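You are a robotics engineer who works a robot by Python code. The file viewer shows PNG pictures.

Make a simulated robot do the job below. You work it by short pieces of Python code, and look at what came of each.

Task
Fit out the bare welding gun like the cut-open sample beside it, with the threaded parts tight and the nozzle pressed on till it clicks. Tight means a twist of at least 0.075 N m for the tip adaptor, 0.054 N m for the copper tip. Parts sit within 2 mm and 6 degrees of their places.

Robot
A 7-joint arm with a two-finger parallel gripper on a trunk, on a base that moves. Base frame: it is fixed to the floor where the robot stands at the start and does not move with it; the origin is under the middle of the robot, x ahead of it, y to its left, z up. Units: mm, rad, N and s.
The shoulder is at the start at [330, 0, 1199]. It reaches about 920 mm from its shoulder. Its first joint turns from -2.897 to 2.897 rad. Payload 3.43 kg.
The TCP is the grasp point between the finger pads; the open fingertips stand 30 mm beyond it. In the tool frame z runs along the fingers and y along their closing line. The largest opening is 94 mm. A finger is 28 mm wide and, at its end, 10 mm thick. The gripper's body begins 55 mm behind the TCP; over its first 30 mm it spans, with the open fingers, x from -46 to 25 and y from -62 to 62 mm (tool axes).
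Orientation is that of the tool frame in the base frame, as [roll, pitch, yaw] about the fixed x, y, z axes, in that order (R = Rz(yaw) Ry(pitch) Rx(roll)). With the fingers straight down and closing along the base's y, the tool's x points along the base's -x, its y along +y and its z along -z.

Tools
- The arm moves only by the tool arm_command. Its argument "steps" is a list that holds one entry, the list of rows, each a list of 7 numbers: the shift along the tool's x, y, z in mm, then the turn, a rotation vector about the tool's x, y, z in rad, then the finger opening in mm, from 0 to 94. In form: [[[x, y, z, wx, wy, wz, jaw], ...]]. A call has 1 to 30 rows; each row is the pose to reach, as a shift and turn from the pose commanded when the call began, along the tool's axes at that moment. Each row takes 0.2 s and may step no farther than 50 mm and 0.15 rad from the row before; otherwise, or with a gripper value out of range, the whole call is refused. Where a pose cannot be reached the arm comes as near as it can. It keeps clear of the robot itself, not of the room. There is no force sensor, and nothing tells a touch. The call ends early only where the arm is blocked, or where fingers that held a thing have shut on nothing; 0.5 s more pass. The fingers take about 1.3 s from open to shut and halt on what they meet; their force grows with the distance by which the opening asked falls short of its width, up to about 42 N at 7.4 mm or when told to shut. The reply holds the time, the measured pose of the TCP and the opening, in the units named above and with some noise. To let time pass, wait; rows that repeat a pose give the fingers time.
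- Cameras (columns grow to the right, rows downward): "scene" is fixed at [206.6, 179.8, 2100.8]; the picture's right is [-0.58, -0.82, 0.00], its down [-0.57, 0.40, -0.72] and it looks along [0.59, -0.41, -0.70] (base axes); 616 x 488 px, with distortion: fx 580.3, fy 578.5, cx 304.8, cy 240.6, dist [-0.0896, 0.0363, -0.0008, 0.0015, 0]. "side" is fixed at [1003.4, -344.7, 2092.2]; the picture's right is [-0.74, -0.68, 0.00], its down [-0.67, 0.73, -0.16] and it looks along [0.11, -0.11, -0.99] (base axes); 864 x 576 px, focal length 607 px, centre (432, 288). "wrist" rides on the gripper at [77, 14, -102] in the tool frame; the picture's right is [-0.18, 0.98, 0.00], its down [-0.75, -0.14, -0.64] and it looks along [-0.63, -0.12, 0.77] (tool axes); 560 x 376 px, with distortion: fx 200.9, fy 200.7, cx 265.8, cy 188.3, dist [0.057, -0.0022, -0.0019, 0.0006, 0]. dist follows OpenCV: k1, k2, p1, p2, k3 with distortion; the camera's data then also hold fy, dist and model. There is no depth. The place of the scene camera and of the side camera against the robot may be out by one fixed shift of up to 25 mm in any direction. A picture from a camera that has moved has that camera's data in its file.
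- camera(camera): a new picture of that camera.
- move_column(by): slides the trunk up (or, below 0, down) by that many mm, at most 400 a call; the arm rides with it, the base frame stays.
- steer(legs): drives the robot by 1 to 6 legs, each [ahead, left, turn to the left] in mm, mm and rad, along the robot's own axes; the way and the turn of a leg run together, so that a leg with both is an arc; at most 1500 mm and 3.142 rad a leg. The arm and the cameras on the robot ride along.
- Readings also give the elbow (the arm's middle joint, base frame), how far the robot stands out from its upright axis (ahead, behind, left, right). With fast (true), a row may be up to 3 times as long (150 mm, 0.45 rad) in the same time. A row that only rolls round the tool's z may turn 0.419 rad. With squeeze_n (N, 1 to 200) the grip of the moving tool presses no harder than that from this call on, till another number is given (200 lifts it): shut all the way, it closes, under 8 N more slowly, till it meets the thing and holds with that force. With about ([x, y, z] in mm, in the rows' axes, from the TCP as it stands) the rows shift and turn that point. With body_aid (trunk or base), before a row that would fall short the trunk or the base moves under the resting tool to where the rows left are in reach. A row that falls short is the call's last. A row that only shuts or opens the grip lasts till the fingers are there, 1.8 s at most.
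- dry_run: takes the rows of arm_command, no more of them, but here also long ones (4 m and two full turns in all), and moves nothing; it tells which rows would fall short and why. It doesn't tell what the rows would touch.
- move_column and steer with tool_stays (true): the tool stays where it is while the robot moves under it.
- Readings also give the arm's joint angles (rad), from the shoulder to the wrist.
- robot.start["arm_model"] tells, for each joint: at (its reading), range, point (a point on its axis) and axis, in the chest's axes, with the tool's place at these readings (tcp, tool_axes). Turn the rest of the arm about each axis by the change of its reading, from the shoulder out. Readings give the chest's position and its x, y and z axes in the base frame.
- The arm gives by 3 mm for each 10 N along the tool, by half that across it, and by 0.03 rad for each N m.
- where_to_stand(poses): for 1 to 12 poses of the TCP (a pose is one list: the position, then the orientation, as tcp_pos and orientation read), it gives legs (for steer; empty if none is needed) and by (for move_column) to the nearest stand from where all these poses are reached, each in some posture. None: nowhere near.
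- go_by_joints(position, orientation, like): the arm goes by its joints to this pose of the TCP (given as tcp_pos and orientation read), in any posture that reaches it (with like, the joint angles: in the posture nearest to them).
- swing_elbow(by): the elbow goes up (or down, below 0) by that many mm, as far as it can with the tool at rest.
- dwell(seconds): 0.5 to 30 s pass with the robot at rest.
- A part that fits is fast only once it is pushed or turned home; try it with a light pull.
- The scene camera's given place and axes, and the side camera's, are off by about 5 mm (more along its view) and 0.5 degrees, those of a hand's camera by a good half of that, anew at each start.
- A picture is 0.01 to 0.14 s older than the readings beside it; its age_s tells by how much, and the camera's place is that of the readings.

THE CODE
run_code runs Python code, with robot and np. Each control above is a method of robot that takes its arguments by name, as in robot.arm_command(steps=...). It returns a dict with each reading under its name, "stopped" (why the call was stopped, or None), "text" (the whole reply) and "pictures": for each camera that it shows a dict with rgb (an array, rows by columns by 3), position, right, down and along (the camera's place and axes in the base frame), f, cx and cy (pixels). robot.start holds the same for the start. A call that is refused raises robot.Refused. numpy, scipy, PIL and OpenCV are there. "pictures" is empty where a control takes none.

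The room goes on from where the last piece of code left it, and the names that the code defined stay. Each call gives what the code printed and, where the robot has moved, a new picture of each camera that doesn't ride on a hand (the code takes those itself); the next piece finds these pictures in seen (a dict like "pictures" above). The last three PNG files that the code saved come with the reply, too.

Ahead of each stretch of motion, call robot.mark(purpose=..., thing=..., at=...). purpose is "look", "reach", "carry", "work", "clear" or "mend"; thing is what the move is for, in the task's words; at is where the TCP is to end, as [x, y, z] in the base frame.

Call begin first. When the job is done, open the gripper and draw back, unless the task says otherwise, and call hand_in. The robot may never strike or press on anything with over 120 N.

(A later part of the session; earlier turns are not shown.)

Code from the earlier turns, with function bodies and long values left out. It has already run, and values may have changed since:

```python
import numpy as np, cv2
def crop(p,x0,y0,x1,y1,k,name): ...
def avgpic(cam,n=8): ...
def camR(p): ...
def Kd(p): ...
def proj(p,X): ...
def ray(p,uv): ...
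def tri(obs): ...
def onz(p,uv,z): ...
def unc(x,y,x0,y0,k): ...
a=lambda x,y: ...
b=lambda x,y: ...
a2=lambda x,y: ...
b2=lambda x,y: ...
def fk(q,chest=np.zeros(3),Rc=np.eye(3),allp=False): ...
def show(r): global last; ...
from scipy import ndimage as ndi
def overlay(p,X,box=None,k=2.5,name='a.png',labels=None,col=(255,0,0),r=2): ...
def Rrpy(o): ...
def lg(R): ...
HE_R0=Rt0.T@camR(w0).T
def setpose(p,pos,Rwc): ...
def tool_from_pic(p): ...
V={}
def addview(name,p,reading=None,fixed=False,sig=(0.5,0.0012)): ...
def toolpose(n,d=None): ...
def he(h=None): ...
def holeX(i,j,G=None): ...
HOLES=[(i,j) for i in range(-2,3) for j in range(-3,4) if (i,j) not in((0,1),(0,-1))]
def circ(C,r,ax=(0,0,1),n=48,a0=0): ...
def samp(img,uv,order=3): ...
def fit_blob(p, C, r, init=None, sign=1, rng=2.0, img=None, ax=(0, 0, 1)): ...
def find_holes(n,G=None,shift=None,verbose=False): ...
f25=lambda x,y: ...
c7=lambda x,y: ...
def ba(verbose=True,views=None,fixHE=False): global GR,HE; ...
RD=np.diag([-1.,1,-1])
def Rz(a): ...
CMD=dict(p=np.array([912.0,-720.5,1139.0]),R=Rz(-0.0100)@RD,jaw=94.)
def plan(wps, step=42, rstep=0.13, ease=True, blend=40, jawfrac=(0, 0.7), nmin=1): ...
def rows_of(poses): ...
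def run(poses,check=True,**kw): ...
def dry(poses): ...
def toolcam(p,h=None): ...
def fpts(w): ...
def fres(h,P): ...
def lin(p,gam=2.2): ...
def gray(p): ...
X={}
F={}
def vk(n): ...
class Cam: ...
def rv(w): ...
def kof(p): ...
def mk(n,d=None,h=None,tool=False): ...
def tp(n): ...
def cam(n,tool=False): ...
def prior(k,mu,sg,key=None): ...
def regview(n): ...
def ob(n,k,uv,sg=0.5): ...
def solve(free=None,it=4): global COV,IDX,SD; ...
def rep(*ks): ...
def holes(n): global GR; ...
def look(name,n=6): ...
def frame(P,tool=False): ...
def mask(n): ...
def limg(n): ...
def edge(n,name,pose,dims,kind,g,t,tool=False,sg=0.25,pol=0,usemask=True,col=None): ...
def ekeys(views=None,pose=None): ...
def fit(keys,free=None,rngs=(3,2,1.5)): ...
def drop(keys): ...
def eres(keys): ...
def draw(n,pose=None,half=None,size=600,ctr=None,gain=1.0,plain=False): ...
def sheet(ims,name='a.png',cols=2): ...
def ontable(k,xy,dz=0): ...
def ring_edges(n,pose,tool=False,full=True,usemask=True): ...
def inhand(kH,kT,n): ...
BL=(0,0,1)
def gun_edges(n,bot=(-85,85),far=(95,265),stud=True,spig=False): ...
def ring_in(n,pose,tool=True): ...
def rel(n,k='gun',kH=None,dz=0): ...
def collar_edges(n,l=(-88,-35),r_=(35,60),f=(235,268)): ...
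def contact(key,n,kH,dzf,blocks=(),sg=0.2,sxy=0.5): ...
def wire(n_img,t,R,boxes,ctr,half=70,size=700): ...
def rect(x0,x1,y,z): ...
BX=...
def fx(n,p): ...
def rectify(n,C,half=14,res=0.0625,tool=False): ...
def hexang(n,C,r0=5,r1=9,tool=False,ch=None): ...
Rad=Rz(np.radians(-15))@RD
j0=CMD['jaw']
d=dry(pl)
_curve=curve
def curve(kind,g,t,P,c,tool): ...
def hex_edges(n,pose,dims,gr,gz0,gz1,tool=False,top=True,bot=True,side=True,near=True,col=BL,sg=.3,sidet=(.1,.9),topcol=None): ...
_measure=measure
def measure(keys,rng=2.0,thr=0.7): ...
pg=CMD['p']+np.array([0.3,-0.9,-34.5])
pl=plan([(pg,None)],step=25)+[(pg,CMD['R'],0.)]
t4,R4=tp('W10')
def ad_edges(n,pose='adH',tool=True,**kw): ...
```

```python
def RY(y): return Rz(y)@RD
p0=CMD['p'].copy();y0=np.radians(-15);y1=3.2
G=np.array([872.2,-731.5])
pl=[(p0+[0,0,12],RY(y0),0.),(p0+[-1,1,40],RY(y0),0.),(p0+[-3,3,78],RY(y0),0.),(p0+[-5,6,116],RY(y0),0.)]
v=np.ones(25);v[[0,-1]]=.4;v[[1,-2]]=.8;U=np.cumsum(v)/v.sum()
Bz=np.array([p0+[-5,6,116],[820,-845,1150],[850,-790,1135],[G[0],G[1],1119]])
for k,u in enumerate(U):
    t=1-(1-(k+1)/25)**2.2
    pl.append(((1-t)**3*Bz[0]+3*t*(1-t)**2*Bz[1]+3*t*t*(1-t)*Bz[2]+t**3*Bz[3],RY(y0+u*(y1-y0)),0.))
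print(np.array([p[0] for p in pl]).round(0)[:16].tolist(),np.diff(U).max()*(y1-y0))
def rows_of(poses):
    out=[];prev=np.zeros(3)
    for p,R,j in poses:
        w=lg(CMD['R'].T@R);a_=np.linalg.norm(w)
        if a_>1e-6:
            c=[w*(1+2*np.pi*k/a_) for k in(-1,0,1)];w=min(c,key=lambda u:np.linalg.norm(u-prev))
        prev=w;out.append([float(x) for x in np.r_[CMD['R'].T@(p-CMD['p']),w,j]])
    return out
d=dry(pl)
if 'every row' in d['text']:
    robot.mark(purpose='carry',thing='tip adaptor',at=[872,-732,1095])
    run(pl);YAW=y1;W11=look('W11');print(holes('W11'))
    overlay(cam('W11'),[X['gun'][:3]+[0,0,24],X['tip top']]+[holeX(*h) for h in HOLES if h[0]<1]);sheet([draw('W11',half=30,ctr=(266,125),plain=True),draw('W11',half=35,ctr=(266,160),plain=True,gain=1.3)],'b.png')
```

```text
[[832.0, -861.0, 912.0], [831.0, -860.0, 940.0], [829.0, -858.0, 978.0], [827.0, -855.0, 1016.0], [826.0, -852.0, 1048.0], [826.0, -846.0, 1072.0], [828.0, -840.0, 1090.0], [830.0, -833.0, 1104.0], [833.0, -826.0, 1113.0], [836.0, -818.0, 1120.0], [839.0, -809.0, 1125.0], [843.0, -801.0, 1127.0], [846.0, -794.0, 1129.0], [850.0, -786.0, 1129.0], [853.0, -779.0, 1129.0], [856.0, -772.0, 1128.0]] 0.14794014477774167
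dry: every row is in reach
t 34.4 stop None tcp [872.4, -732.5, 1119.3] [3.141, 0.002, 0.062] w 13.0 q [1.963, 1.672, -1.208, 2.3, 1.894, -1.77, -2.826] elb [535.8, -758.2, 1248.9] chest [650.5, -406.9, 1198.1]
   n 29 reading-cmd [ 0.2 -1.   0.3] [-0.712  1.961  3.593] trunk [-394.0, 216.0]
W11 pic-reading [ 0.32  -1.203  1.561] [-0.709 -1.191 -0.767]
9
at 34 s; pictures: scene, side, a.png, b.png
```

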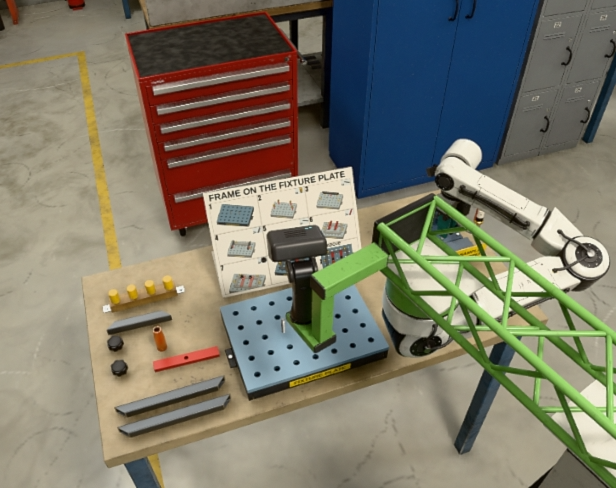

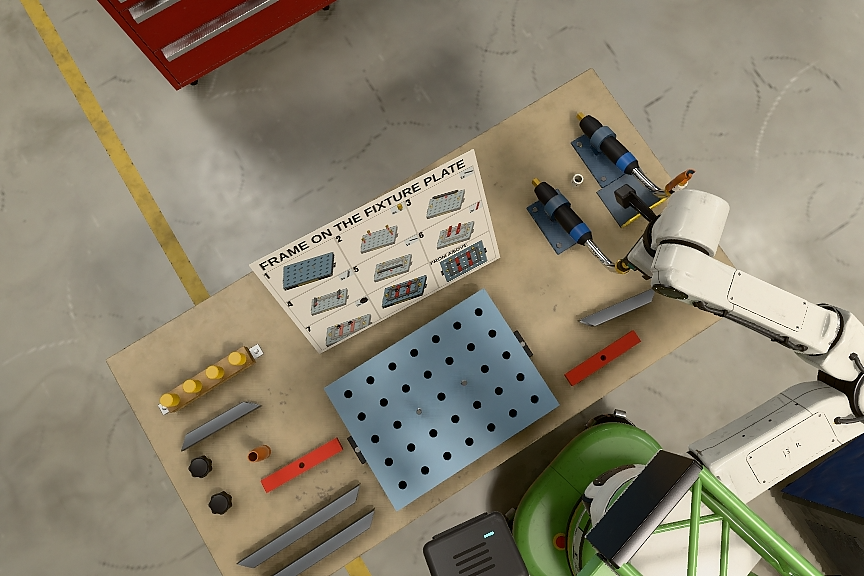

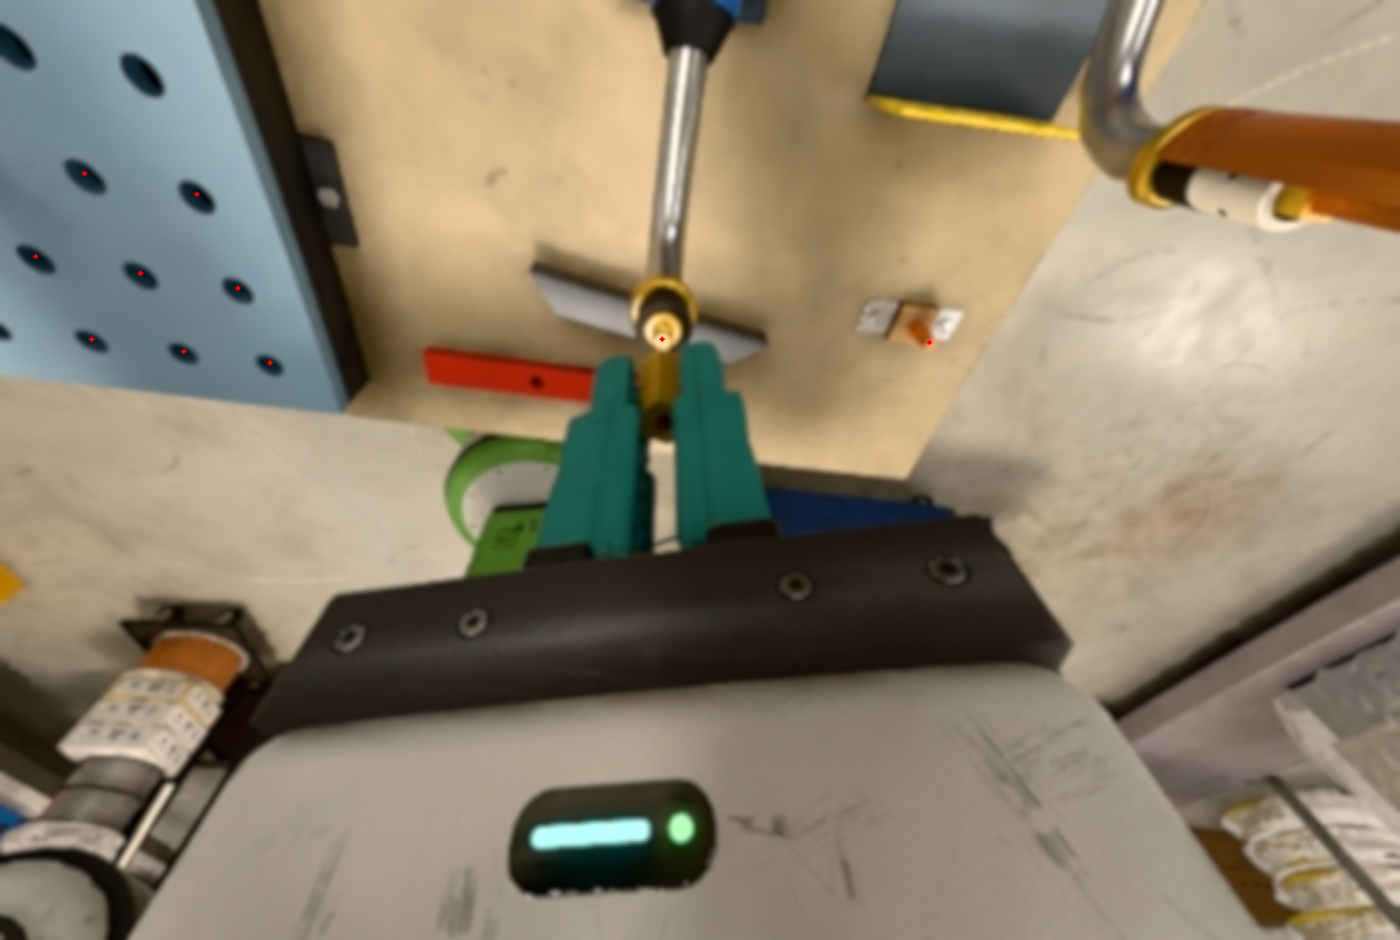

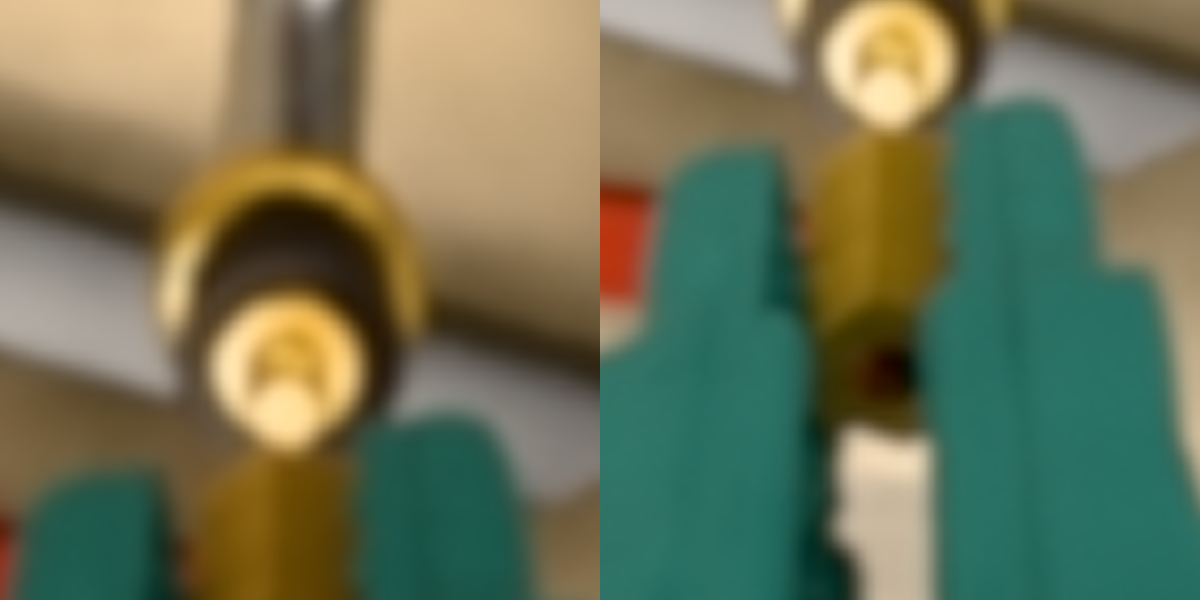

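```python
wn=[n for n in V if not V[n]['fixed'] and n!='W0']
T_=np.array([Rrpy(V[n]['reading']['orientation']).T@(V[n]['pic']['position']-np.array(V[n]['reading']['tcp_pos'])) for n in wn]);Wv=np.array([lg(Rrpy(V[n]['reading']['orientation']).T@camR(V[n]['pic']).T@HE_R0.T) for n in wn])
print(T_.mean(0),T_.std(0),Wv.mean(0)*1000,Wv.std(0)*1000)
NT=T_.mean(0);NR=rv(Wv.mean(0))@HE_R0
def tool_from_pic(p):
    R=camR(p).T@NR.T; return p['position']-R@NT,R
for n in wn+['W0']:
    v=V[n];t,R=tool_from_pic(v['pic']);t2=np.array(v['reading']['tcp_pos']);R2=Rrpy(v['reading']['orientation']);v['p0']=(t+t2)/2;v['R0']=rv(lg(R@R2.T)/2)@R2
solve()
edge('W11','cb1','gun','gunD','arc',lambda D:(D[0],-D[1]),(-80,-38),col=BL);edge('W11','cb2','gun','gunD','arc',lambda D:(D[0],-D[1]),(-25,25),col=(-1,-.5,1),sg=.4)
edge('W11','stop','gun','gunD','arc',lambda D:(D[4],D[5]),(135,225),col=(-1,-1,0),sg=.5)
X['spD']=np.array([7.,14]);prior('spD',[7,14],[1,1]);edge('W11','spig','gun','spD','arc',lambda D:(D[0],D[1]),(-140,140),pol=-1,sg=.3)
ad_edges('W11');drop([k for k in ekeys(['W11'],'adH') if k[2].startswith('hb')]+[('W10','adH','hs0'),('W11','adH','hs0'),('W11','adH','ht5'),('W11','adH','ht4')])
for i in(4,5): edge('W11','hb%d'%i,'adH','adD',('hex',i,i+1),lambda D:(D[0],0,D[0],0),(.2,.8),tool=True,col=(-1,-.5,2),sg=.4)
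ob('W11','tip top',f25(929,343),.7);ob('W9','tip top',(178+(240-350)/11.667,98+(466-350)/11.667),.2)
fit(ekeys(['W11']),rngs=(2,1.5));rep('HE','fing','gun','gunD','spD','adH','adD','ringH','tz','v:W11','tip top');eres(ekeys(['W11']));o=rel('W11','gun','adH',24)
sheet([draw('W11',half=35,ctr=(266,143),size=700),draw('W11',half=55,ctr=(500,75),plain=True,size=700)])
```

```text
[  77.752   15.34  -101.921] [0.612 0.707 0.942] [-1.922 -0.858 -0.349] [0.99  1.202 0.913]
HE [ 1.7   1.35 -1.39 -1.34 -1.35  0.9 ] +- [0.28 0.14 0.64 0.54 0.56 0.69]
fing [13.61  1.16 30.05] +- [0.17 0.19 0.4 ]
gun [ 870.99 -732.71 1028.63   -0.21    0.01] +- [0.28 0.2  0.68 2.84 2.61]
gunD [13.38  6.53  7.   14.    2.95 23.64] +- [0.05 0.32 1.   2.   0.09 0.31]
spD [ 6.61 14.21] +- [0.12 0.57]
adH [ 1.09  0.15 42.86 -1.7   4.12 29.97] +- [0.44 0.21 0.89 7.93 6.52 0.98]
adD [ 6.8  30.61  3.  ] +- [0.05 0.37 0.07]
ringH [ 0.63  0.05 33.11 -5.78  0.84] +- [0.31 0.14 0.69 7.09 6.21]
tz [858.66] +- [0.74]
v:W11 [ 0.35 -1.01 -0.29 -1.53 -0.67  0.6 ] +- [0.46 0.28 0.33 0.83 0.95 0.63]
tip top [ 773.02 -903.14  899.67] +- [0.39 0.79 1.39]
   ('W11', 'gun', 'cb1') 5 mean -0.46 sd 0.20
   ('W11', 'gun', 'cb2') 5 mean 1.26 sd 0.24
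   ('W11', 'gun', 'stop') 11 mean 0.22 sd 0.07
   ('W11', 'gun', 'spig') 35 mean 0.00 sd 0.10
   ('W11', 'adH', 'ht1') 11 mean 0.25 sd 0.10
   ('W11', 'adH', 'hole') 21 mean 0.33 sd 0.62
   ('W11', 'adH', 'hb4') 5 mean 0.49 sd 0.20
   ('W11', 'adH', 'hb5') 12 mean 0.06 sd 0.10
W11 gun in tool minus adH [-2.6  -0.98 24.22] +- [0.43 0.24 0.71] world [ -2.67   0.78 -24.22] tool-cmd [ 0.38 -1.84  0.7 ] tilt [-0.3 -1.6]
at 34 s; pictures: a.png
```

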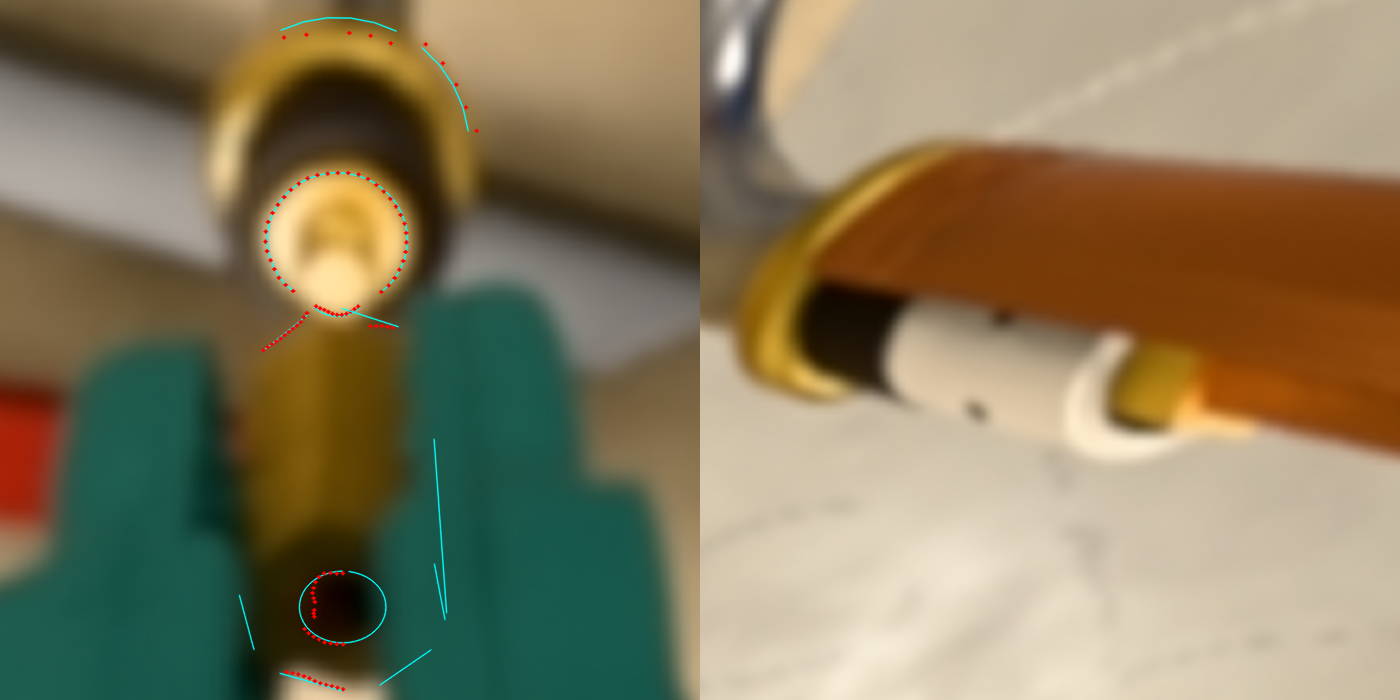

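```python
drop([('W11','gun','cb2'),('W11','adH','hole')])
TIE={}
def patch(n,C,half,res=0.5,sh=(0,0)):
    g=np.arange(-half,half+.01,res);xx,yy=np.meshgrid(g,g);P=np.stack([xx+C[0]+sh[0],yy+C[1]+sh[1],0*xx+C[2]],-1).reshape(-1,3);c=mk(n)
    cc=(P-c.pos)@c.R
    if cc[:,2].min()<20 or (np.abs(cc[:,:2])/cc[:,2:]).max()>1.7: return None
    uv=c(P).reshape(len(g),len(g),2);h,w=mask(n).shape
    if uv.min()<1 or uv[...,0].max()>w-2 or uv[...,1].max()>h-2: return None
    if mask(n)[np.round(uv[...,1]).astype(int),np.round(uv[...,0]).astype(int)].any(): return None
    if 'g' not in V[n]: V[n]['g']=limg(n).mean(2)
    return samp(V[n]['g'],uv),xx,yy
def mmpp(n,C): c=mk(n);q=c(np.array([C,C+[1,0,0],C+[0,1,0]]));return 1/np.sqrt(abs(np.linalg.det(q[1:]-q[0])))
def newtie(k,n,uv,z,half=8,flat=False,sg=.2):
    X[k]=onz(cam(n),uv,z);TIE[k]=dict(ref=n,uv=np.array(uv,float),half=half,sg=sg);ob(n,k,uv,sg)
    if flat: F[('tab',k)]=([k,'tz'],lambda P,z:(P[2:]-z)/.05,False)
    else: prior(k,X[k],[20,20,5])
def match(k,n,verbose=False,thr=0.9):
    T=TIE[k];C=onz(cam(T['ref']),T['uv'],X[k][2]);A=patch(T['ref'],C,T['half'])
    if n==T['ref'] or A is None: return
    F.pop(('pt',n,k),None)
    A,xx,yy=A;sa=mmpp(T['ref'],C)*1.0;sb=mmpp(n,C)*(0.55 if V[n]['fixed'] else 1.0)
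    ba_,bb=np.sqrt(max(sb*sb-sa*sa,0))/.5,np.sqrt(max(sa*sa-sb*sb,0))/.5
    W=np.sqrt(np.exp(-(xx**2+yy**2)/2/(T['half']*.55)**2)).ravel();B0=np.c_[np.ones(xx.size),xx.ravel(),yy.ravel()]*W[:,None];Q,_=np.linalg.qr(B0)
    def nm(I,b): v=ndi.gaussian_filter(I,b+1e-6,mode='nearest').ravel()*W;v=v-Q@(Q.T@v);return v/np.linalg.norm(v)
    a_=nm(A,ba_)
    def f(sh):
        B=patch(n,C,T['half'],sh=sh);return np.ones(a_.size) if B is None else nm(B[0],bb)-a_
    if patch(n,C,T['half']) is None: return
    sh=np.zeros(2)
    for it in range(8):
        r=f(sh);J=np.c_[(f(sh+[.1,0])-r)/.1,(f(sh+[0,.1])-r)/.1];d=-np.linalg.lstsq(J,r,rcond=None)[0];sh=sh+np.clip(d,-1,1)
        if np.abs(d).max()<.01: break
    ncc=1-(f(sh)**2).sum()/2
    if verbose: print(k,n,sh.round(2),round(ncc,3))
    if ncc>thr and np.abs(sh).max()<3.5: ob(n,k,mk(n)(C+[sh[0],sh[1],0])[0],T['sg']*(1+15*(1-ncc)));return True
tz=X['tz'][0]
newtie('s1','W9',f25(573,328),tz,7,True);newtie('s2','W9',f25(265,153),tz,7,True);newtie('s3','W9',f25(671,429),tz,5,True);newtie('s4','W11',f25(495,178),tz,13,True);newtie('s5','W11',f25(517,84),tz,6,True)
newtie('tb1','W9',f25(542,215),tz+4,8,sg=.3);newtie('tb2','W9',f25(386,243),tz+4,6,sg=.3)
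for i,uv in enumerate([(343,205),(562,164),(585,248)]): newtie('tc%d'%i,'W9',f25(*uv),tz+2,5,sg=.3)
newtie('bar2','W11',f25(536,382),tz+12,9);newtie('bar2c','W11',f25(424,381),tz+12,6,sg=.3);newtie('tab bolt','W11',f25(327,197),tz+8,6,sg=.4)
def ties(n): return [k for k in TIE if match(k,n)]
for n in['S0','W1','W5','W6','W7','W8','W9','W10','W11']: print(n,ties(n))
edge('W8','spig','gun','spD','arc',lambda D:(D[0],D[1]),(40,130),pol=-1,sg=.3);edge('W8','spig2','gun','spD','arc',lambda D:(D[0],D[1]),(-130,-40),pol=-1,sg=.3,usemask=False)
edge('W11','ringtop','smp','smpD','arc',lambda D:(D[0],D[1]),(42,80),pol=-1,sg=.4);edge('W11','difftop','smp','smpD','arc',lambda D:(D[0],D[2]),(42,80),pol=-1,sg=.4);edge('W11','cbot2','smp','gunD','arc',lambda D:(D[0],-D[1]),(50,85),col=BL,sg=.4)
fit(ekeys(['W8','W10','W11'],['gun','adH','smp']),rngs=(2,1.5));rep('HE','gun','gunD','spD','adH','adD','tz','v:W9','v:W10','v:W11');eres(ekeys(['W11','W8']));o=rel('W11','gun','adH',24);rel('W10','adT','adH');rel('W8','gun','ringH')
def ptres(n): print(n,{k[2]:np.round(f[1](*[X[b] for b in f[0]]),1).tolist() for k,f in F.items() if k[0]=='pt' and k[1]==n})
ptres('W10');ptres('W11')
sheet([draw('W11',half=35,ctr=(266,143),size=700),draw('W11','smp',size=700)])
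```

```text
S0 ['s1', 's2', 's3', 's4', 's5', 'bar2']
W1 ['s1', 's3', 's4', 's5', 'tab bolt']
W5 ['s3', 's4', 's5', 'tab bolt']
W6 ['s3', 's4', 's5']
W7 ['s3', 's4', 's5']
W8 ['s3', 's4', 's5']
W9 ['s5']
W10 ['s2', 'tb2', 'tc0', 'tc1', 'tc2']
W11 ['s1', 's2', 's3', 'tc0', 'tc1']
HE [ 1.64  1.37 -1.35 -1.25 -1.2   0.95] +- [0.26 0.14 0.6  0.51 0.55 0.66]
gun [ 871.11 -732.74 1028.49   -0.02    0.07] +- [0.26 0.19 0.65 2.75 2.59]
gunD [13.4   6.63  7.   14.    2.96 23.59] +- [0.05 0.3  1.   2.   0.09 0.29]
spD [ 6.52 14.63] +- [0.07 0.34]
adH [ 1.19  0.16 42.61 -0.44  3.82 29.97] +- [0.39 0.21 0.77 7.85 6.59 0.98]
adD [ 6.81 30.49  3.01] +- [0.05 0.32 0.08]
tz [858.68] +- [0.66]
v:W9 [ 0.09  0.11  0.05 -0.51  0.13  0.  ] +- [0.25 0.25 0.28 1.02 1.12 0.83]
v:W10 [ 0.22  0.27 -0.08  0.19 -0.22 -0.  ] +- [0.27 0.32 0.36 1.18 1.18 1.12]
v:W11 [ 0.25 -1.04 -0.45 -1.29 -1.11  0.48] +- [0.45 0.27 0.21 0.72 0.87 0.54]
   ('W8', 'gun', 'stop') 44 mean 0.02 sd 0.11
   ('W8', 'smp', 'cbot') 4 mean 0.01 sd 0.04
   ('W8', 'smp', 'cbot2') 4 mean 0.00 sd 0.09
   ('W8', 'adT', 'ht0') 12 mean 0.48 sd 0.08
   ('W8', 'adT', 'hb0') 12 mean 0.24 sd 0.06
   ('W8', 'adT', 'hs0') 12 mean -0.24 sd 0.15
   ('W8', 'adT', 'ht1') 12 mean 0.19 sd 0.08
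   ('W8', 'adT', 'hb1') 12 mean -0.10 sd 0.06
   ('W8', 'adT', 'ht2') 12 mean 0.07 sd 0.13
   ('W8', 'adT', 'hs2') 12 mean -0.02 sd 0.14
   ('W8', 'adT', 'ht3') 12 mean 0.19 sd 0.08
   ('W8', 'adT', 'ht4') 12 mean -0.03 sd 0.07
   ('W8', 'adT', 'ht5') 12 mean 0.42 sd 0.22
   ('W8', 'adT', 'hole') 44 mean -0.07 sd 0.11
   ('W11', 'gun', 'cb1') 5 mean -0.33 sd 0.22
   ('W11', 'gun', 'stop') 11 mean 0.03 sd 0.08
   ('W11', 'gun', 'spig') 35 mean -0.07 sd 0.09
   ('W11', 'adH', 'ht1') 10 mean 0.23 sd 0.10
   ('W11', 'adH', 'hb4') 5 mean 0.49 sd 0.21
   ('W11', 'adH', 'hb5') 12 mean 0.09 sd 0.10
   ('W8', 'gun', 'spig') 11 mean 0.12 sd 0.10
   ('W8', 'gun', 'spig2') 11 mean 0.02 sd 0.10
   ('W11', 'smp', 'ringtop') 4 mean 0.14 sd 0.07
   ('W11', 'smp', 'difftop') 4 mean 0.07 sd 0.52
   ('W11', 'smp', 'cbot2') 4 mean -0.10 sd 0.12
W11 gun in tool minus adH [-2.51 -0.96 24.45] +- [0.34 0.23 0.55] world [ -2.56   0.77 -24.45] tool-cmd [ 0.28 -1.87  0.54] tilt [ 0.1 -1.4]
W10 adT in tool minus adH [-0.12  0.93 -0.07] +- [0.32 0.32 0.29] world [0.35 0.87 0.07] tool-cmd [-0.57 -1.46  0.71] tilt [ 1.9 -0.4]
W8 gun in tool minus ringH [0.19 0.41 0.03] +- [0.17 0.11 0.18] world [-0.32  0.32 -0.03] tool-cmd [ 0.01 -1.43  1.71] tilt [-3.7  0.4]
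W10 {'s2': [0.4, 0.1], 'tb2': [0.1, 0.1], 'tc0': [-0.7, -0.3], 'tc1': [0.4, -0.4], 'tc2': [-0.3, 0.2]}
W11 {(-2, -3): [0.6, 0.2], (-2, -2): [0.7, 0.8], (-2, -1): [0.1, 0.7], (-1, -3): [0.7, 0.4], (-1, -2): [0.2, 0.0], (-1, -1): [-0.6, -0.4], (0, -3): [0.5, -0.2], (0, -2): [-0.8, -0.4], (1, -3): [-0.1, -1.0], 'tip top': [0.5, 0.3], 's4': [0.7, -0.5], 's5': [0.3, -0.4], 'bar2': [0.4, 0.5], 'bar2c': [-0.0, 0.0], 'tab bolt': [0.1, -0.1], 's1': [0.2, 0.1], 's2': [-0.3, -0.1], 's3': [-0.0, -0.1], 'tc0': [-0.5, -0.7], 'tc1': [0.9, 0.1]}
at 34 s; pictures: a.png
```

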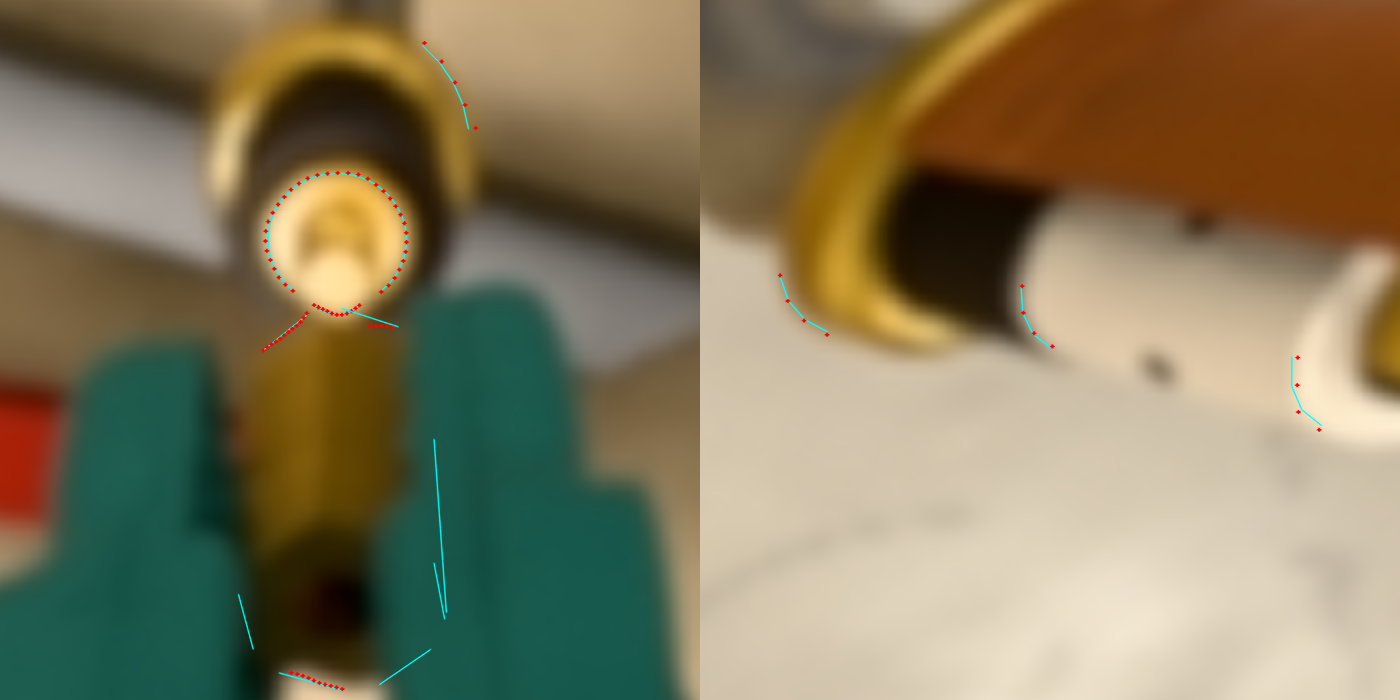

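```python
pl=plan([(CMD['p']+[-2.3,0.5,-22.5],None)],step=20)
run(pl);W12=look('W12');print(holes('W12'));solve([vk('W12')]);print(ties('W12'))
edge('W12','cb1','gun','gunD','arc',lambda D:(D[0],-D[1]),(-80,-38),col=BL)
edge('W12','ringtop','smp','smpD','arc',lambda D:(D[0],D[1]),(42,80),pol=-1,sg=.4);edge('W12','cbot2','smp','gunD','arc',lambda D:(D[0],-D[1]),(50,85),col=BL,sg=.4)
for i in(4,5): edge('W12','hb%d'%i,'adH','adD',('hex',i,i+1),lambda D:(D[0],0,D[0],0),(.2,.8),tool=True,col=(-1,-.5,2),sg=.4)
edge('W12','ht1','adH','adD',('hex',1,2),lambda D:(D[0],D[1],D[0],D[1]),(.2,.8),tool=True,col=BL,sg=.4)
fit(ekeys(['W12']),rngs=(2,1.5));eres(ekeys(['W12']));rep('adH','v:W12');o=rel('W12','gun','adH',24)
sheet([draw('W12',half=35,ctr=(266,150)),draw('W12',half=35,ctr=(266,150),plain=True,gain=1.3)])
```

```text
t 35.5 stop None tcp [869.3, -732.8, 1095.5] [3.141, 0.002, 0.06] w 13.0 q [1.974, 1.63, -1.255, 2.334, 1.838, -1.756, -2.817] elb [533.1, -760.9, 1230.5] chest [650.6, -406.9, 1198.1]
   n 3 reading-cmd [-0.6 -1.8 -1. ] [-0.71   1.961  1.593] trunk [-394.0, 216.0]
W12 pic-reading [2.012 0.944 1.432] [ 1.931 -1.451  0.394]
8
['s1', 's2', 's3', 's4', 's5', 'tc0', 'bar2', 'bar2c', 'tab bolt']
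   ('W12', 'gun', 'cb1') 4 mean -0.35 sd 0.25
   ('W12', 'smp', 'ringtop') 4 mean 0.12 sd 0.10
   ('W12', 'smp', 'cbot2') 4 mean -0.05 sd 0.17
   ('W12', 'adH', 'hb5') 5 mean -0.17 sd 0.32
   ('W12', 'adH', 'ht1') 9 mean 0.14 sd 0.12
adH [ 1.1   0.15 42.83 -0.64  3.83 29.95] +- [0.36 0.21 0.73 7.79 6.57 0.98]
v:W12 [-0.22  0.09 -0.07 -0.4  -0.88 -0.14] +- [0.35 0.27 0.2  0.71 0.85 0.52]
W12 gun in tool minus adH [0.03 0.45 1.08] +- [0.35 0.26 0.54] world [ 0.06 -0.45 -1.08] tool-cmd [ 0.18 -1.24 -0.36] tilt [-0.4 -0.1]
at 36 s; pictures: scene, side, a.png
```

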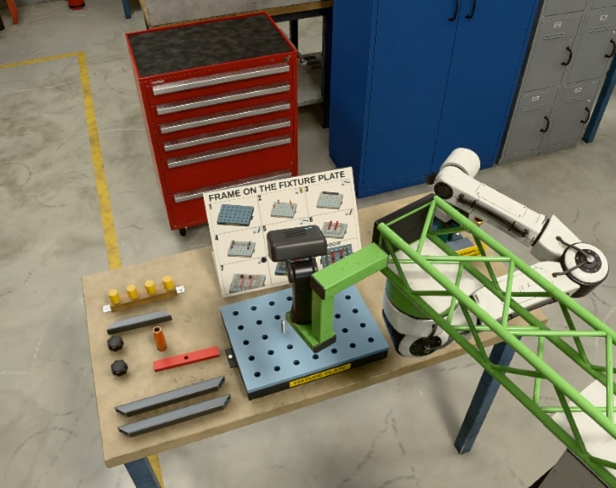

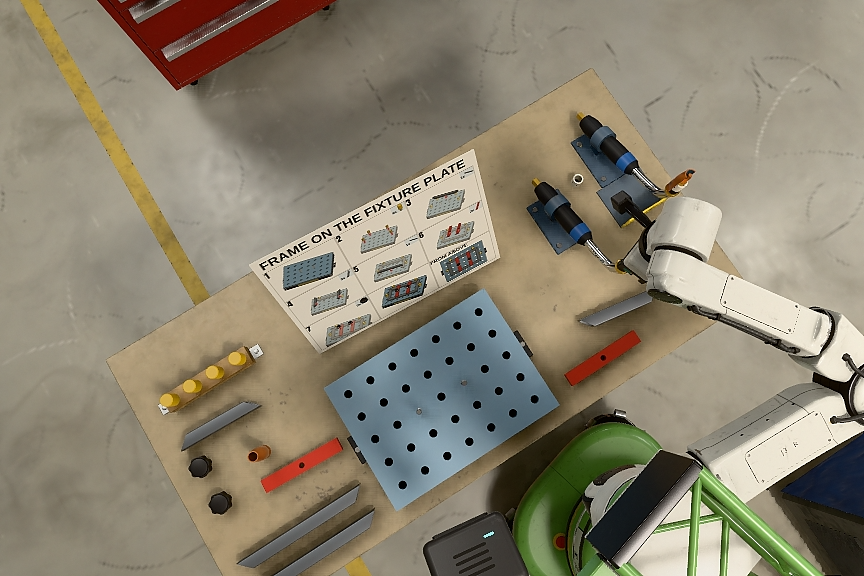

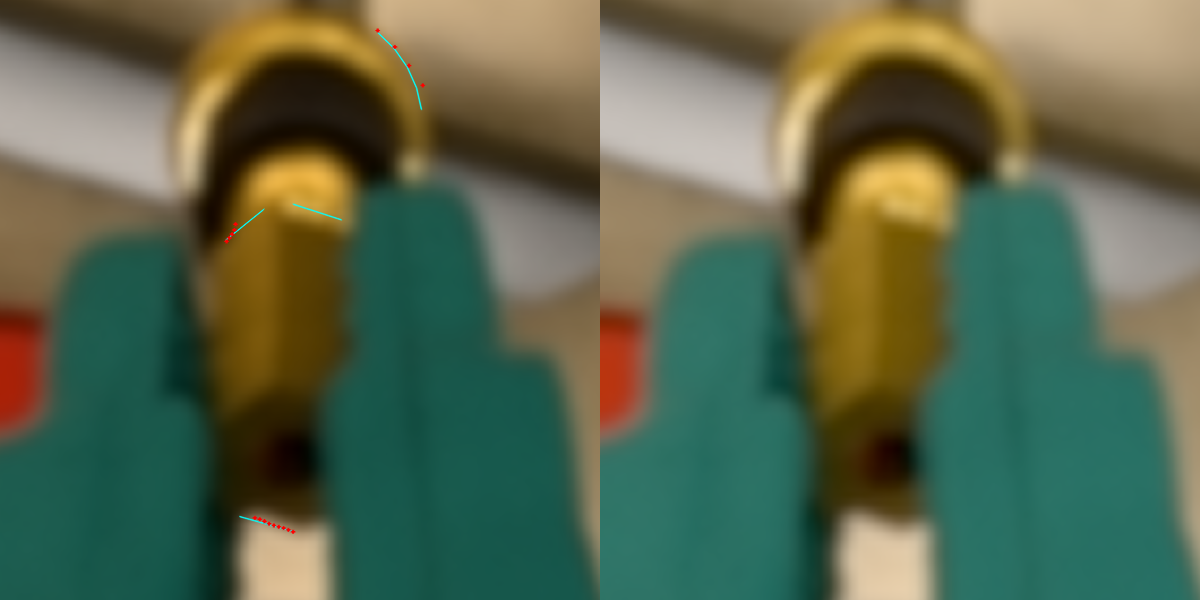

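```python
p0=CMD['p'].copy();R0=CMD['R']
run([(p0+[0,-.6,-1],R0,0.),(p0+[0,-.6,-3.5],R0,0.),(p0+[0,-.6,-6],R0,0.)])
def locate(n):
    look(n);h=holes(n);solve([vk(n)]);t=ties(n);solve([vk(n)]);print('holes',h,'ties',t)
def smp_edges(n):
    c=mk(n);v=c.pos-X['smp'][:3];az=np.degrees(np.arctan2(v[1],v[0]));a0=max(-20,115-az)
    if a0<70: edge(n,'ringtop','smp','smpD','arc',lambda D:(D[0],D[1]),(a0,80),pol=-1,sg=.4)
    edge(n,'cbot2','smp','gunD','arc',lambda D:(D[0],-D[1]),(50,85),col=BL,sg=.4)
locate('W13');smp_edges('W13');fit(ekeys(['W13']),rngs=(2,1.5));rel('W13','gun','adH',0)
edge('W13','ht1','adH','adD',('hex',1,2),lambda D:(D[0],D[1],D[0],D[1]),(.2,.8),tool=True,col=BL,sg=.4);measure(ekeys(['W13'],'adH'));eres(ekeys(['W13']))
sheet([draw('W13',half=35,ctr=(266,150)),draw('W13',half=35,ctr=(266,150),plain=True,gain=1.3)])
```

```text
t 36.4 stop None tcp [870.5, -732.9, 1090.0] [3.14, 0.002, 0.058] w 13.0 q [1.977, 1.634, -1.278, 2.337, 1.824, -1.738, -2.82] elb [537.0, -757.0, 1230.7] chest [650.4, -406.9, 1198.5]
   n 3 reading-cmd [ 0.6 -1.3 -0.5] [-1.706  1.904 -0.406] trunk [-394.0, 216.0]
W13 pic-reading [-0.469  1.501  0.735] [ 3.366 -1.427  0.964]
holes 7 ties ['s1', 's2', 's3', 's4', 's5', 'tc1', 'bar2', 'bar2c', 'tab bolt']
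W13 gun in tool minus adH [ 0.07 -0.17 19.31] +- [0.34 0.28 0.54] world [  0.03   0.17 -19.31] tool-cmd [ 0.28 -1.15 -0.1 ] tilt [-1.1 -0.2]
   ('W13', 'smp', 'ringtop') 4 mean 0.15 sd 0.24
   ('W13', 'smp', 'cbot2') 4 mean -0.04 sd 0.12
   ('W13', 'adH', 'ht1') 9 mean 0.19 sd 0.12
at 36 s; pictures: scene, side, a.png
```

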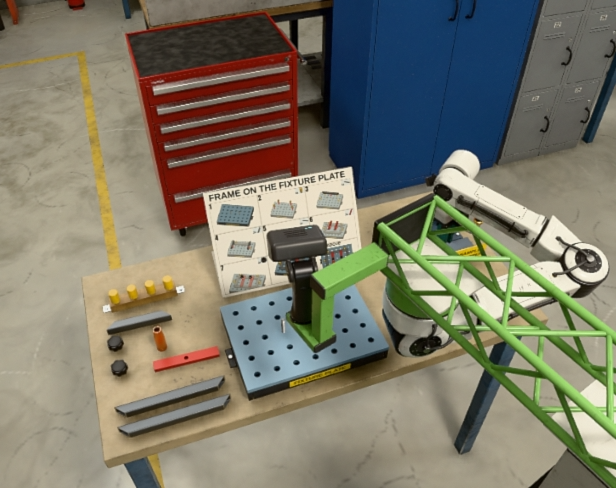

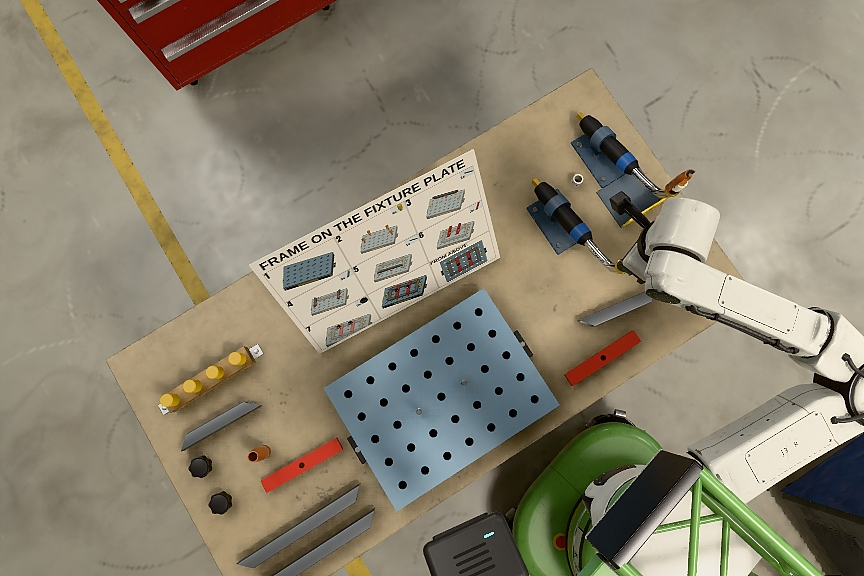

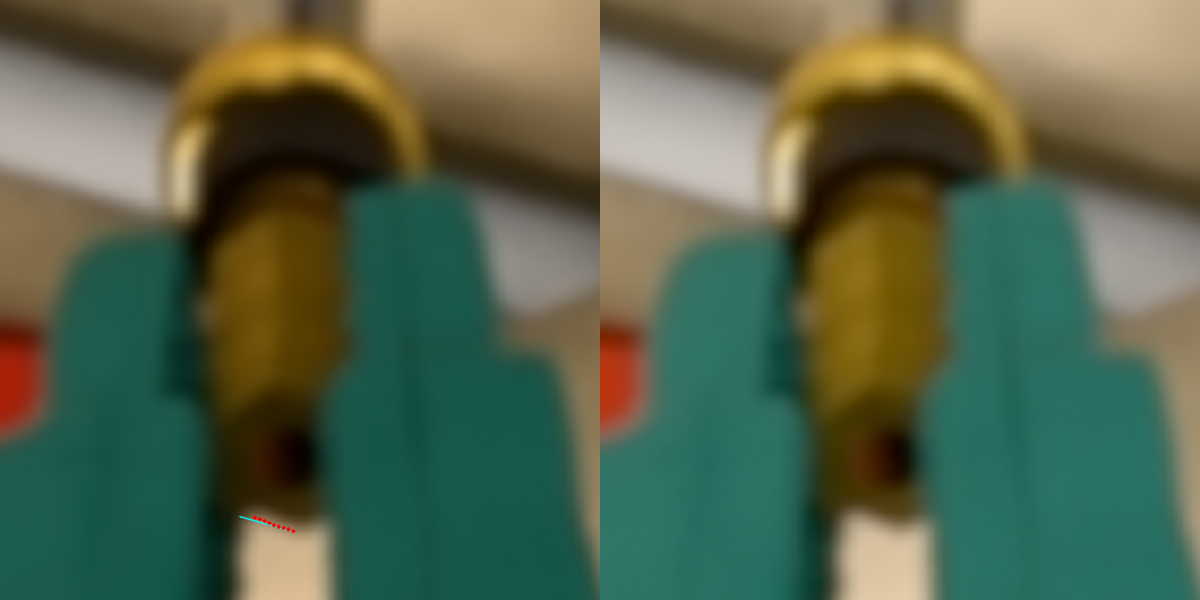

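```python
p0=CMD['p'].copy();R0=CMD['R']
robot.mark(purpose='work',thing='tip adaptor',at=[870,-732,1086])
run([(p0+[0,0,-2.2],R0,0.),(p0+[0,0,-4.2],R0,0.)])
locate('W14');smp_edges('W14');fit(ekeys(['W14']),rngs=(2,1.5));rel('W14','gun','adH',0)
edge('W14','ht1','adH','adD',('hex',1,2),lambda D:(D[0],D[1],D[0],D[1]),(.2,.8),tool=True,col=BL,sg=.4);measure(ekeys(['W14'],'adH'));eres(ekeys(['W14']))
sheet([draw('W14',half=35,ctr=(266,150)),draw('W14',half=35,ctr=(266,150),plain=True,gain=1.3)])
```

```text
t 36.9 stop None tcp [870.5, -732.9, 1089.9] [3.14, 0.002, 0.059] w 13.0 q [1.977, 1.632, -1.276, 2.337, 1.822, -1.74, -2.82] elb [531.1, -759.7, 1230.7] chest [650.3, -406.8, 1198.4]
   n 2 reading-cmd [ 0.6 -1.3  3.6] [-1.707  1.903  0.594] trunk [-394.0, 216.0]
W14 pic-reading [-0.488  1.397  0.871] [ 3.525 -2.254  0.215]
holes 7 ties ['s1', 's2', 's3', 's4', 's5', 'tc1', 'bar2', 'bar2c', 'tab bolt']
W14 gun in tool minus adH [ 0.01 -0.22 19.23] +- [0.34 0.27 0.53] world [ -0.01   0.22 -19.23] tool-cmd [ 0.31 -1.1   4.03] tilt [-0.5 -0.2]
   ('W14', 'smp', 'ringtop') 4 mean 0.09 sd 0.17
   ('W14', 'smp', 'cbot2') 4 mean -0.01 sd 0.11
   ('W14', 'adH', 'ht1') 10 mean 0.18 sd 0.14
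at 37 s; pictures: scene, side, a.png
```

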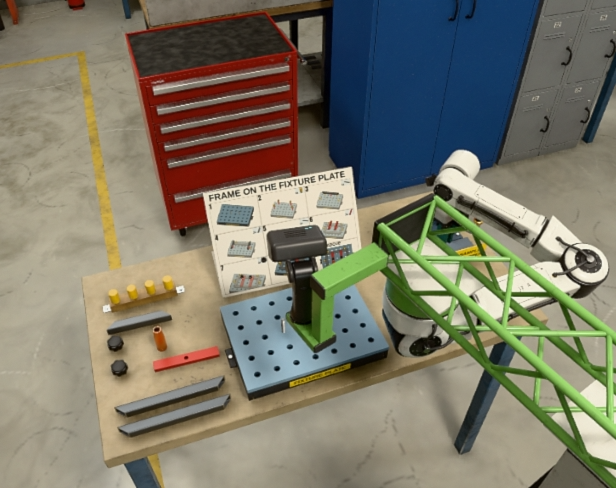

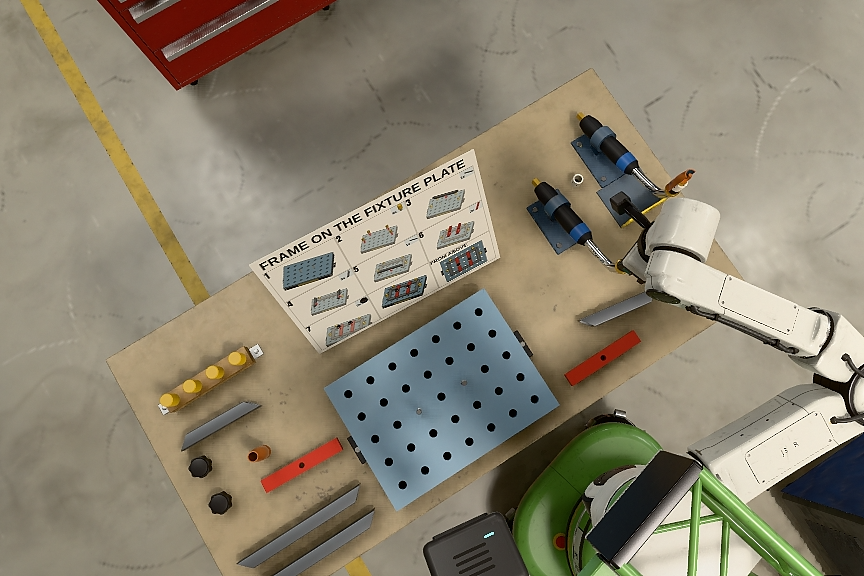

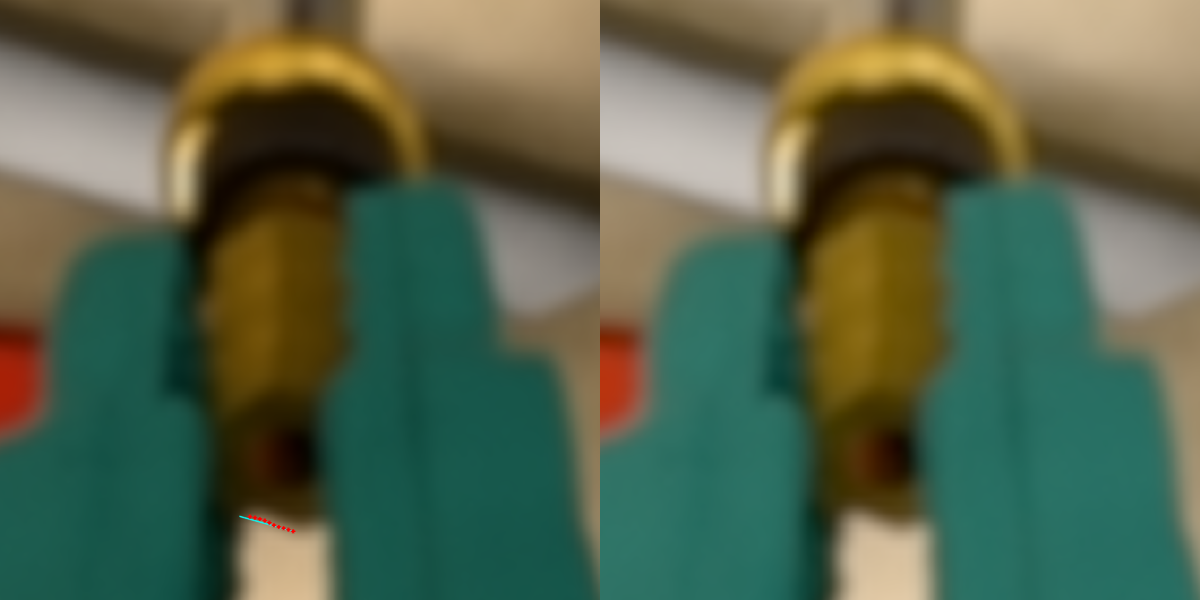

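```python
AX=np.array([871.1,-731.5])
def roll(ang,about=(0,0,0),step=0.35,dz=0.,jaw=None,ease=True,**kw):
    # clockwise from above for ang>0
    global YAW
    jaw=CMD['jaw'] if jaw is None else jaw;n=max(1,int(np.ceil(abs(ang)/step)))
    while True:
        v=np.ones(n)
        if ease and n>2: v[[0,-1]]=.5
        if v.sum()*step>=abs(ang)-1e-9: break
        n+=1
    U=np.cumsum(v)/v.sum();rows=[[0.,0.,float(dz*u),0.,0.,float(ang*u),float(jaw)] for u in U];ab=np.array(about,float)
    if ab.any(): kw['about']=[float(x) for x in ab]
    r=robot.arm_command(steps=[rows],**kw)
    Rn=CMD['R']@rv([0,0,ang]);CMD['p']=CMD['p']+CMD['R']@(ab+[0,0,dz])-Rn@ab;CMD['R']=Rn;CMD['jaw']=jaw;YAW-=ang
    show(r);print('   n',n,'reading-cmd',np.array(r['tcp_pos'])-CMD['p'],lg(Rrpy(r['orientation'])@CMD['R'].T)*1000,'yaw',round(YAW,3))
    if r['stopped']: print(r['text'])
    return r
def chk(n,kH='adH'):
    locate(n);rel(n,'gun',kH,0)
    if kH=='adH':
        edge(n,'ht1','adH','adD',('hex',1,2),lambda D:(D[0],D[1],D[0],D[1]),(0,1),tool=True,col=BL,sg=.4)
        for i in(4,5): edge(n,'ht%d'%i,'adH','adD',('hex',i,i+1),lambda D:(D[0],D[1],D[0],D[1]),(0,1),tool=True);edge(n,'hb%d'%i,'adH','adD',('hex',i,i+1),lambda D:(D[0],0,D[0],0),(0,1),tool=True)
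        edge(n,'hole','adH','adD','arc',lambda D:(D[2],D[1]),(0,352),tool=True)
    sheet([draw(n,half=35,ctr=(266,150)),draw(n,half=35,ctr=(266,150),plain=True,gain=1.3)])
roll(2.85,about=[1.1,0.0,0]);chk('W15')
```

```text
t 39.3 stop None tcp [872.8, -732.9, 1089.0] [3.14, 0.001, -2.784] w 13.0 q [2.016, 1.89, -1.424, 2.332, 1.904, -1.456, -0.049] elb [525.3, -738.9, 1320.9] chest [649.9, -406.3, 1199.6]
   n 10 reading-cmd [ 0.769 -1.741  2.7  ] [ 1.84  -0.386  7.593] yaw 0.35
W15 pic-reading [0.198 0.538 0.545] [-1.162  3.489 -0.976]
holes 23 ties ['s3', 's4', 's5']
W15 gun in tool minus adH [-0.07 -0.3  18.35] +- [0.14 0.14 0.21] world [  0.14  -0.25 -18.35] tool-cmd [ 0.2  -1.06  3.15] tilt [-1.3  0.4]
at 39 s; pictures: scene, side, a.png
```

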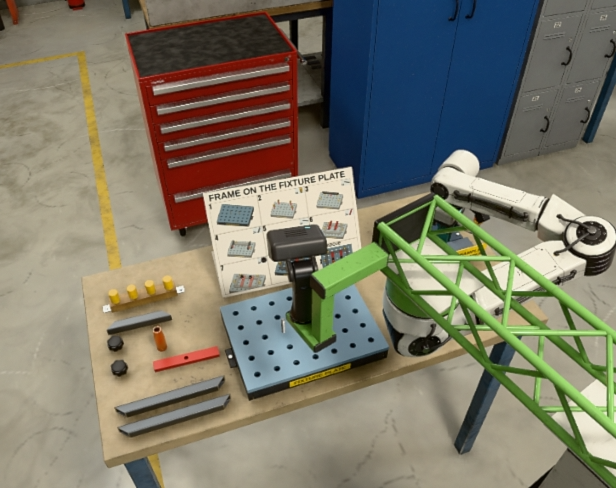

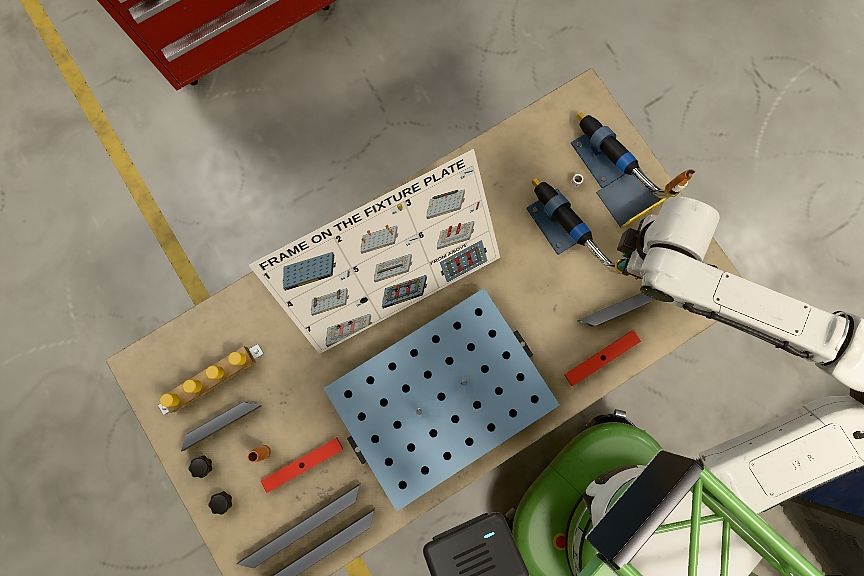

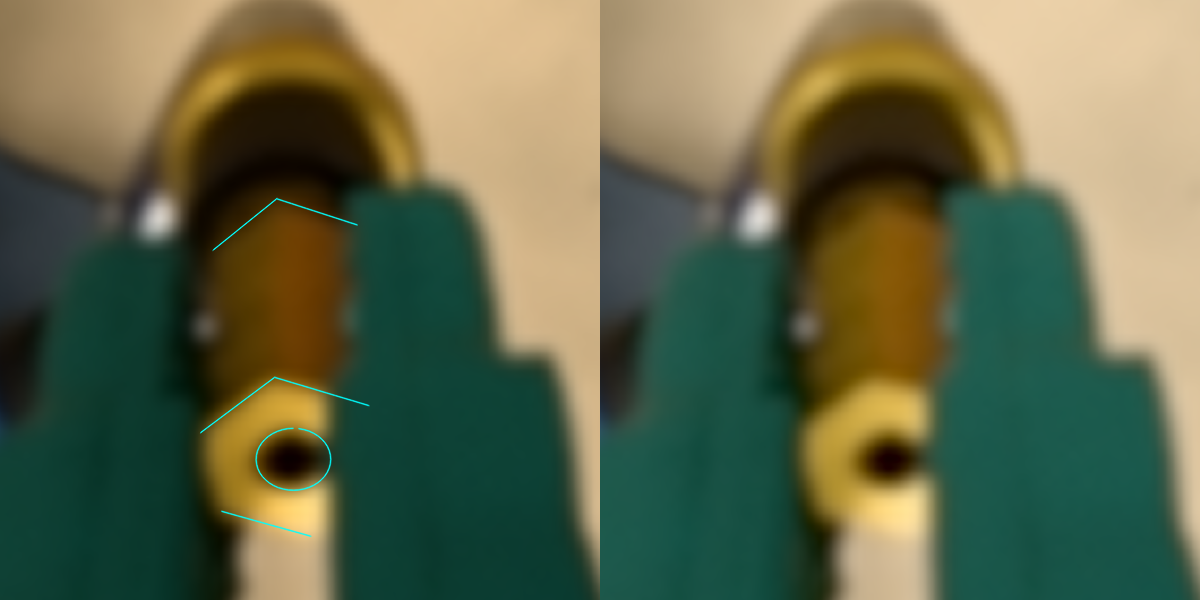

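```python
roll(2.85,about=[1.1,0.0,0],step=0.4);chk('W16')
```

```text
t 41.4 stop None tcp [869.8, -733.1, 1088.4] [3.137, -0.002, 0.649] w 13.0 q [2.026, 1.918, -1.436, 2.335, 1.911, -1.422, 2.789] elb [526.0, -730.4, 1331.8] chest [650.4, -405.9, 1199.3]
   n 9 reading-cmd [-0.317 -0.906  2.1  ] [-2.466 -4.36   7.403] yaw -2.5
W16 pic-reading [-1.19   0.492 -0.238] [ 2.59  -0.038 -0.681]
holes 0 ties ['s1', 's2', 's3', 'bar2']
W16 gun in tool minus adH [ 0.07 -0.2  17.55] +- [0.27 0.29 0.38] world [  0.02   0.17 -17.55] tool-cmd [-0.09 -1.01  2.34] tilt [ 5.4 -1.9]
at 41 s; pictures: scene, side, a.png
```

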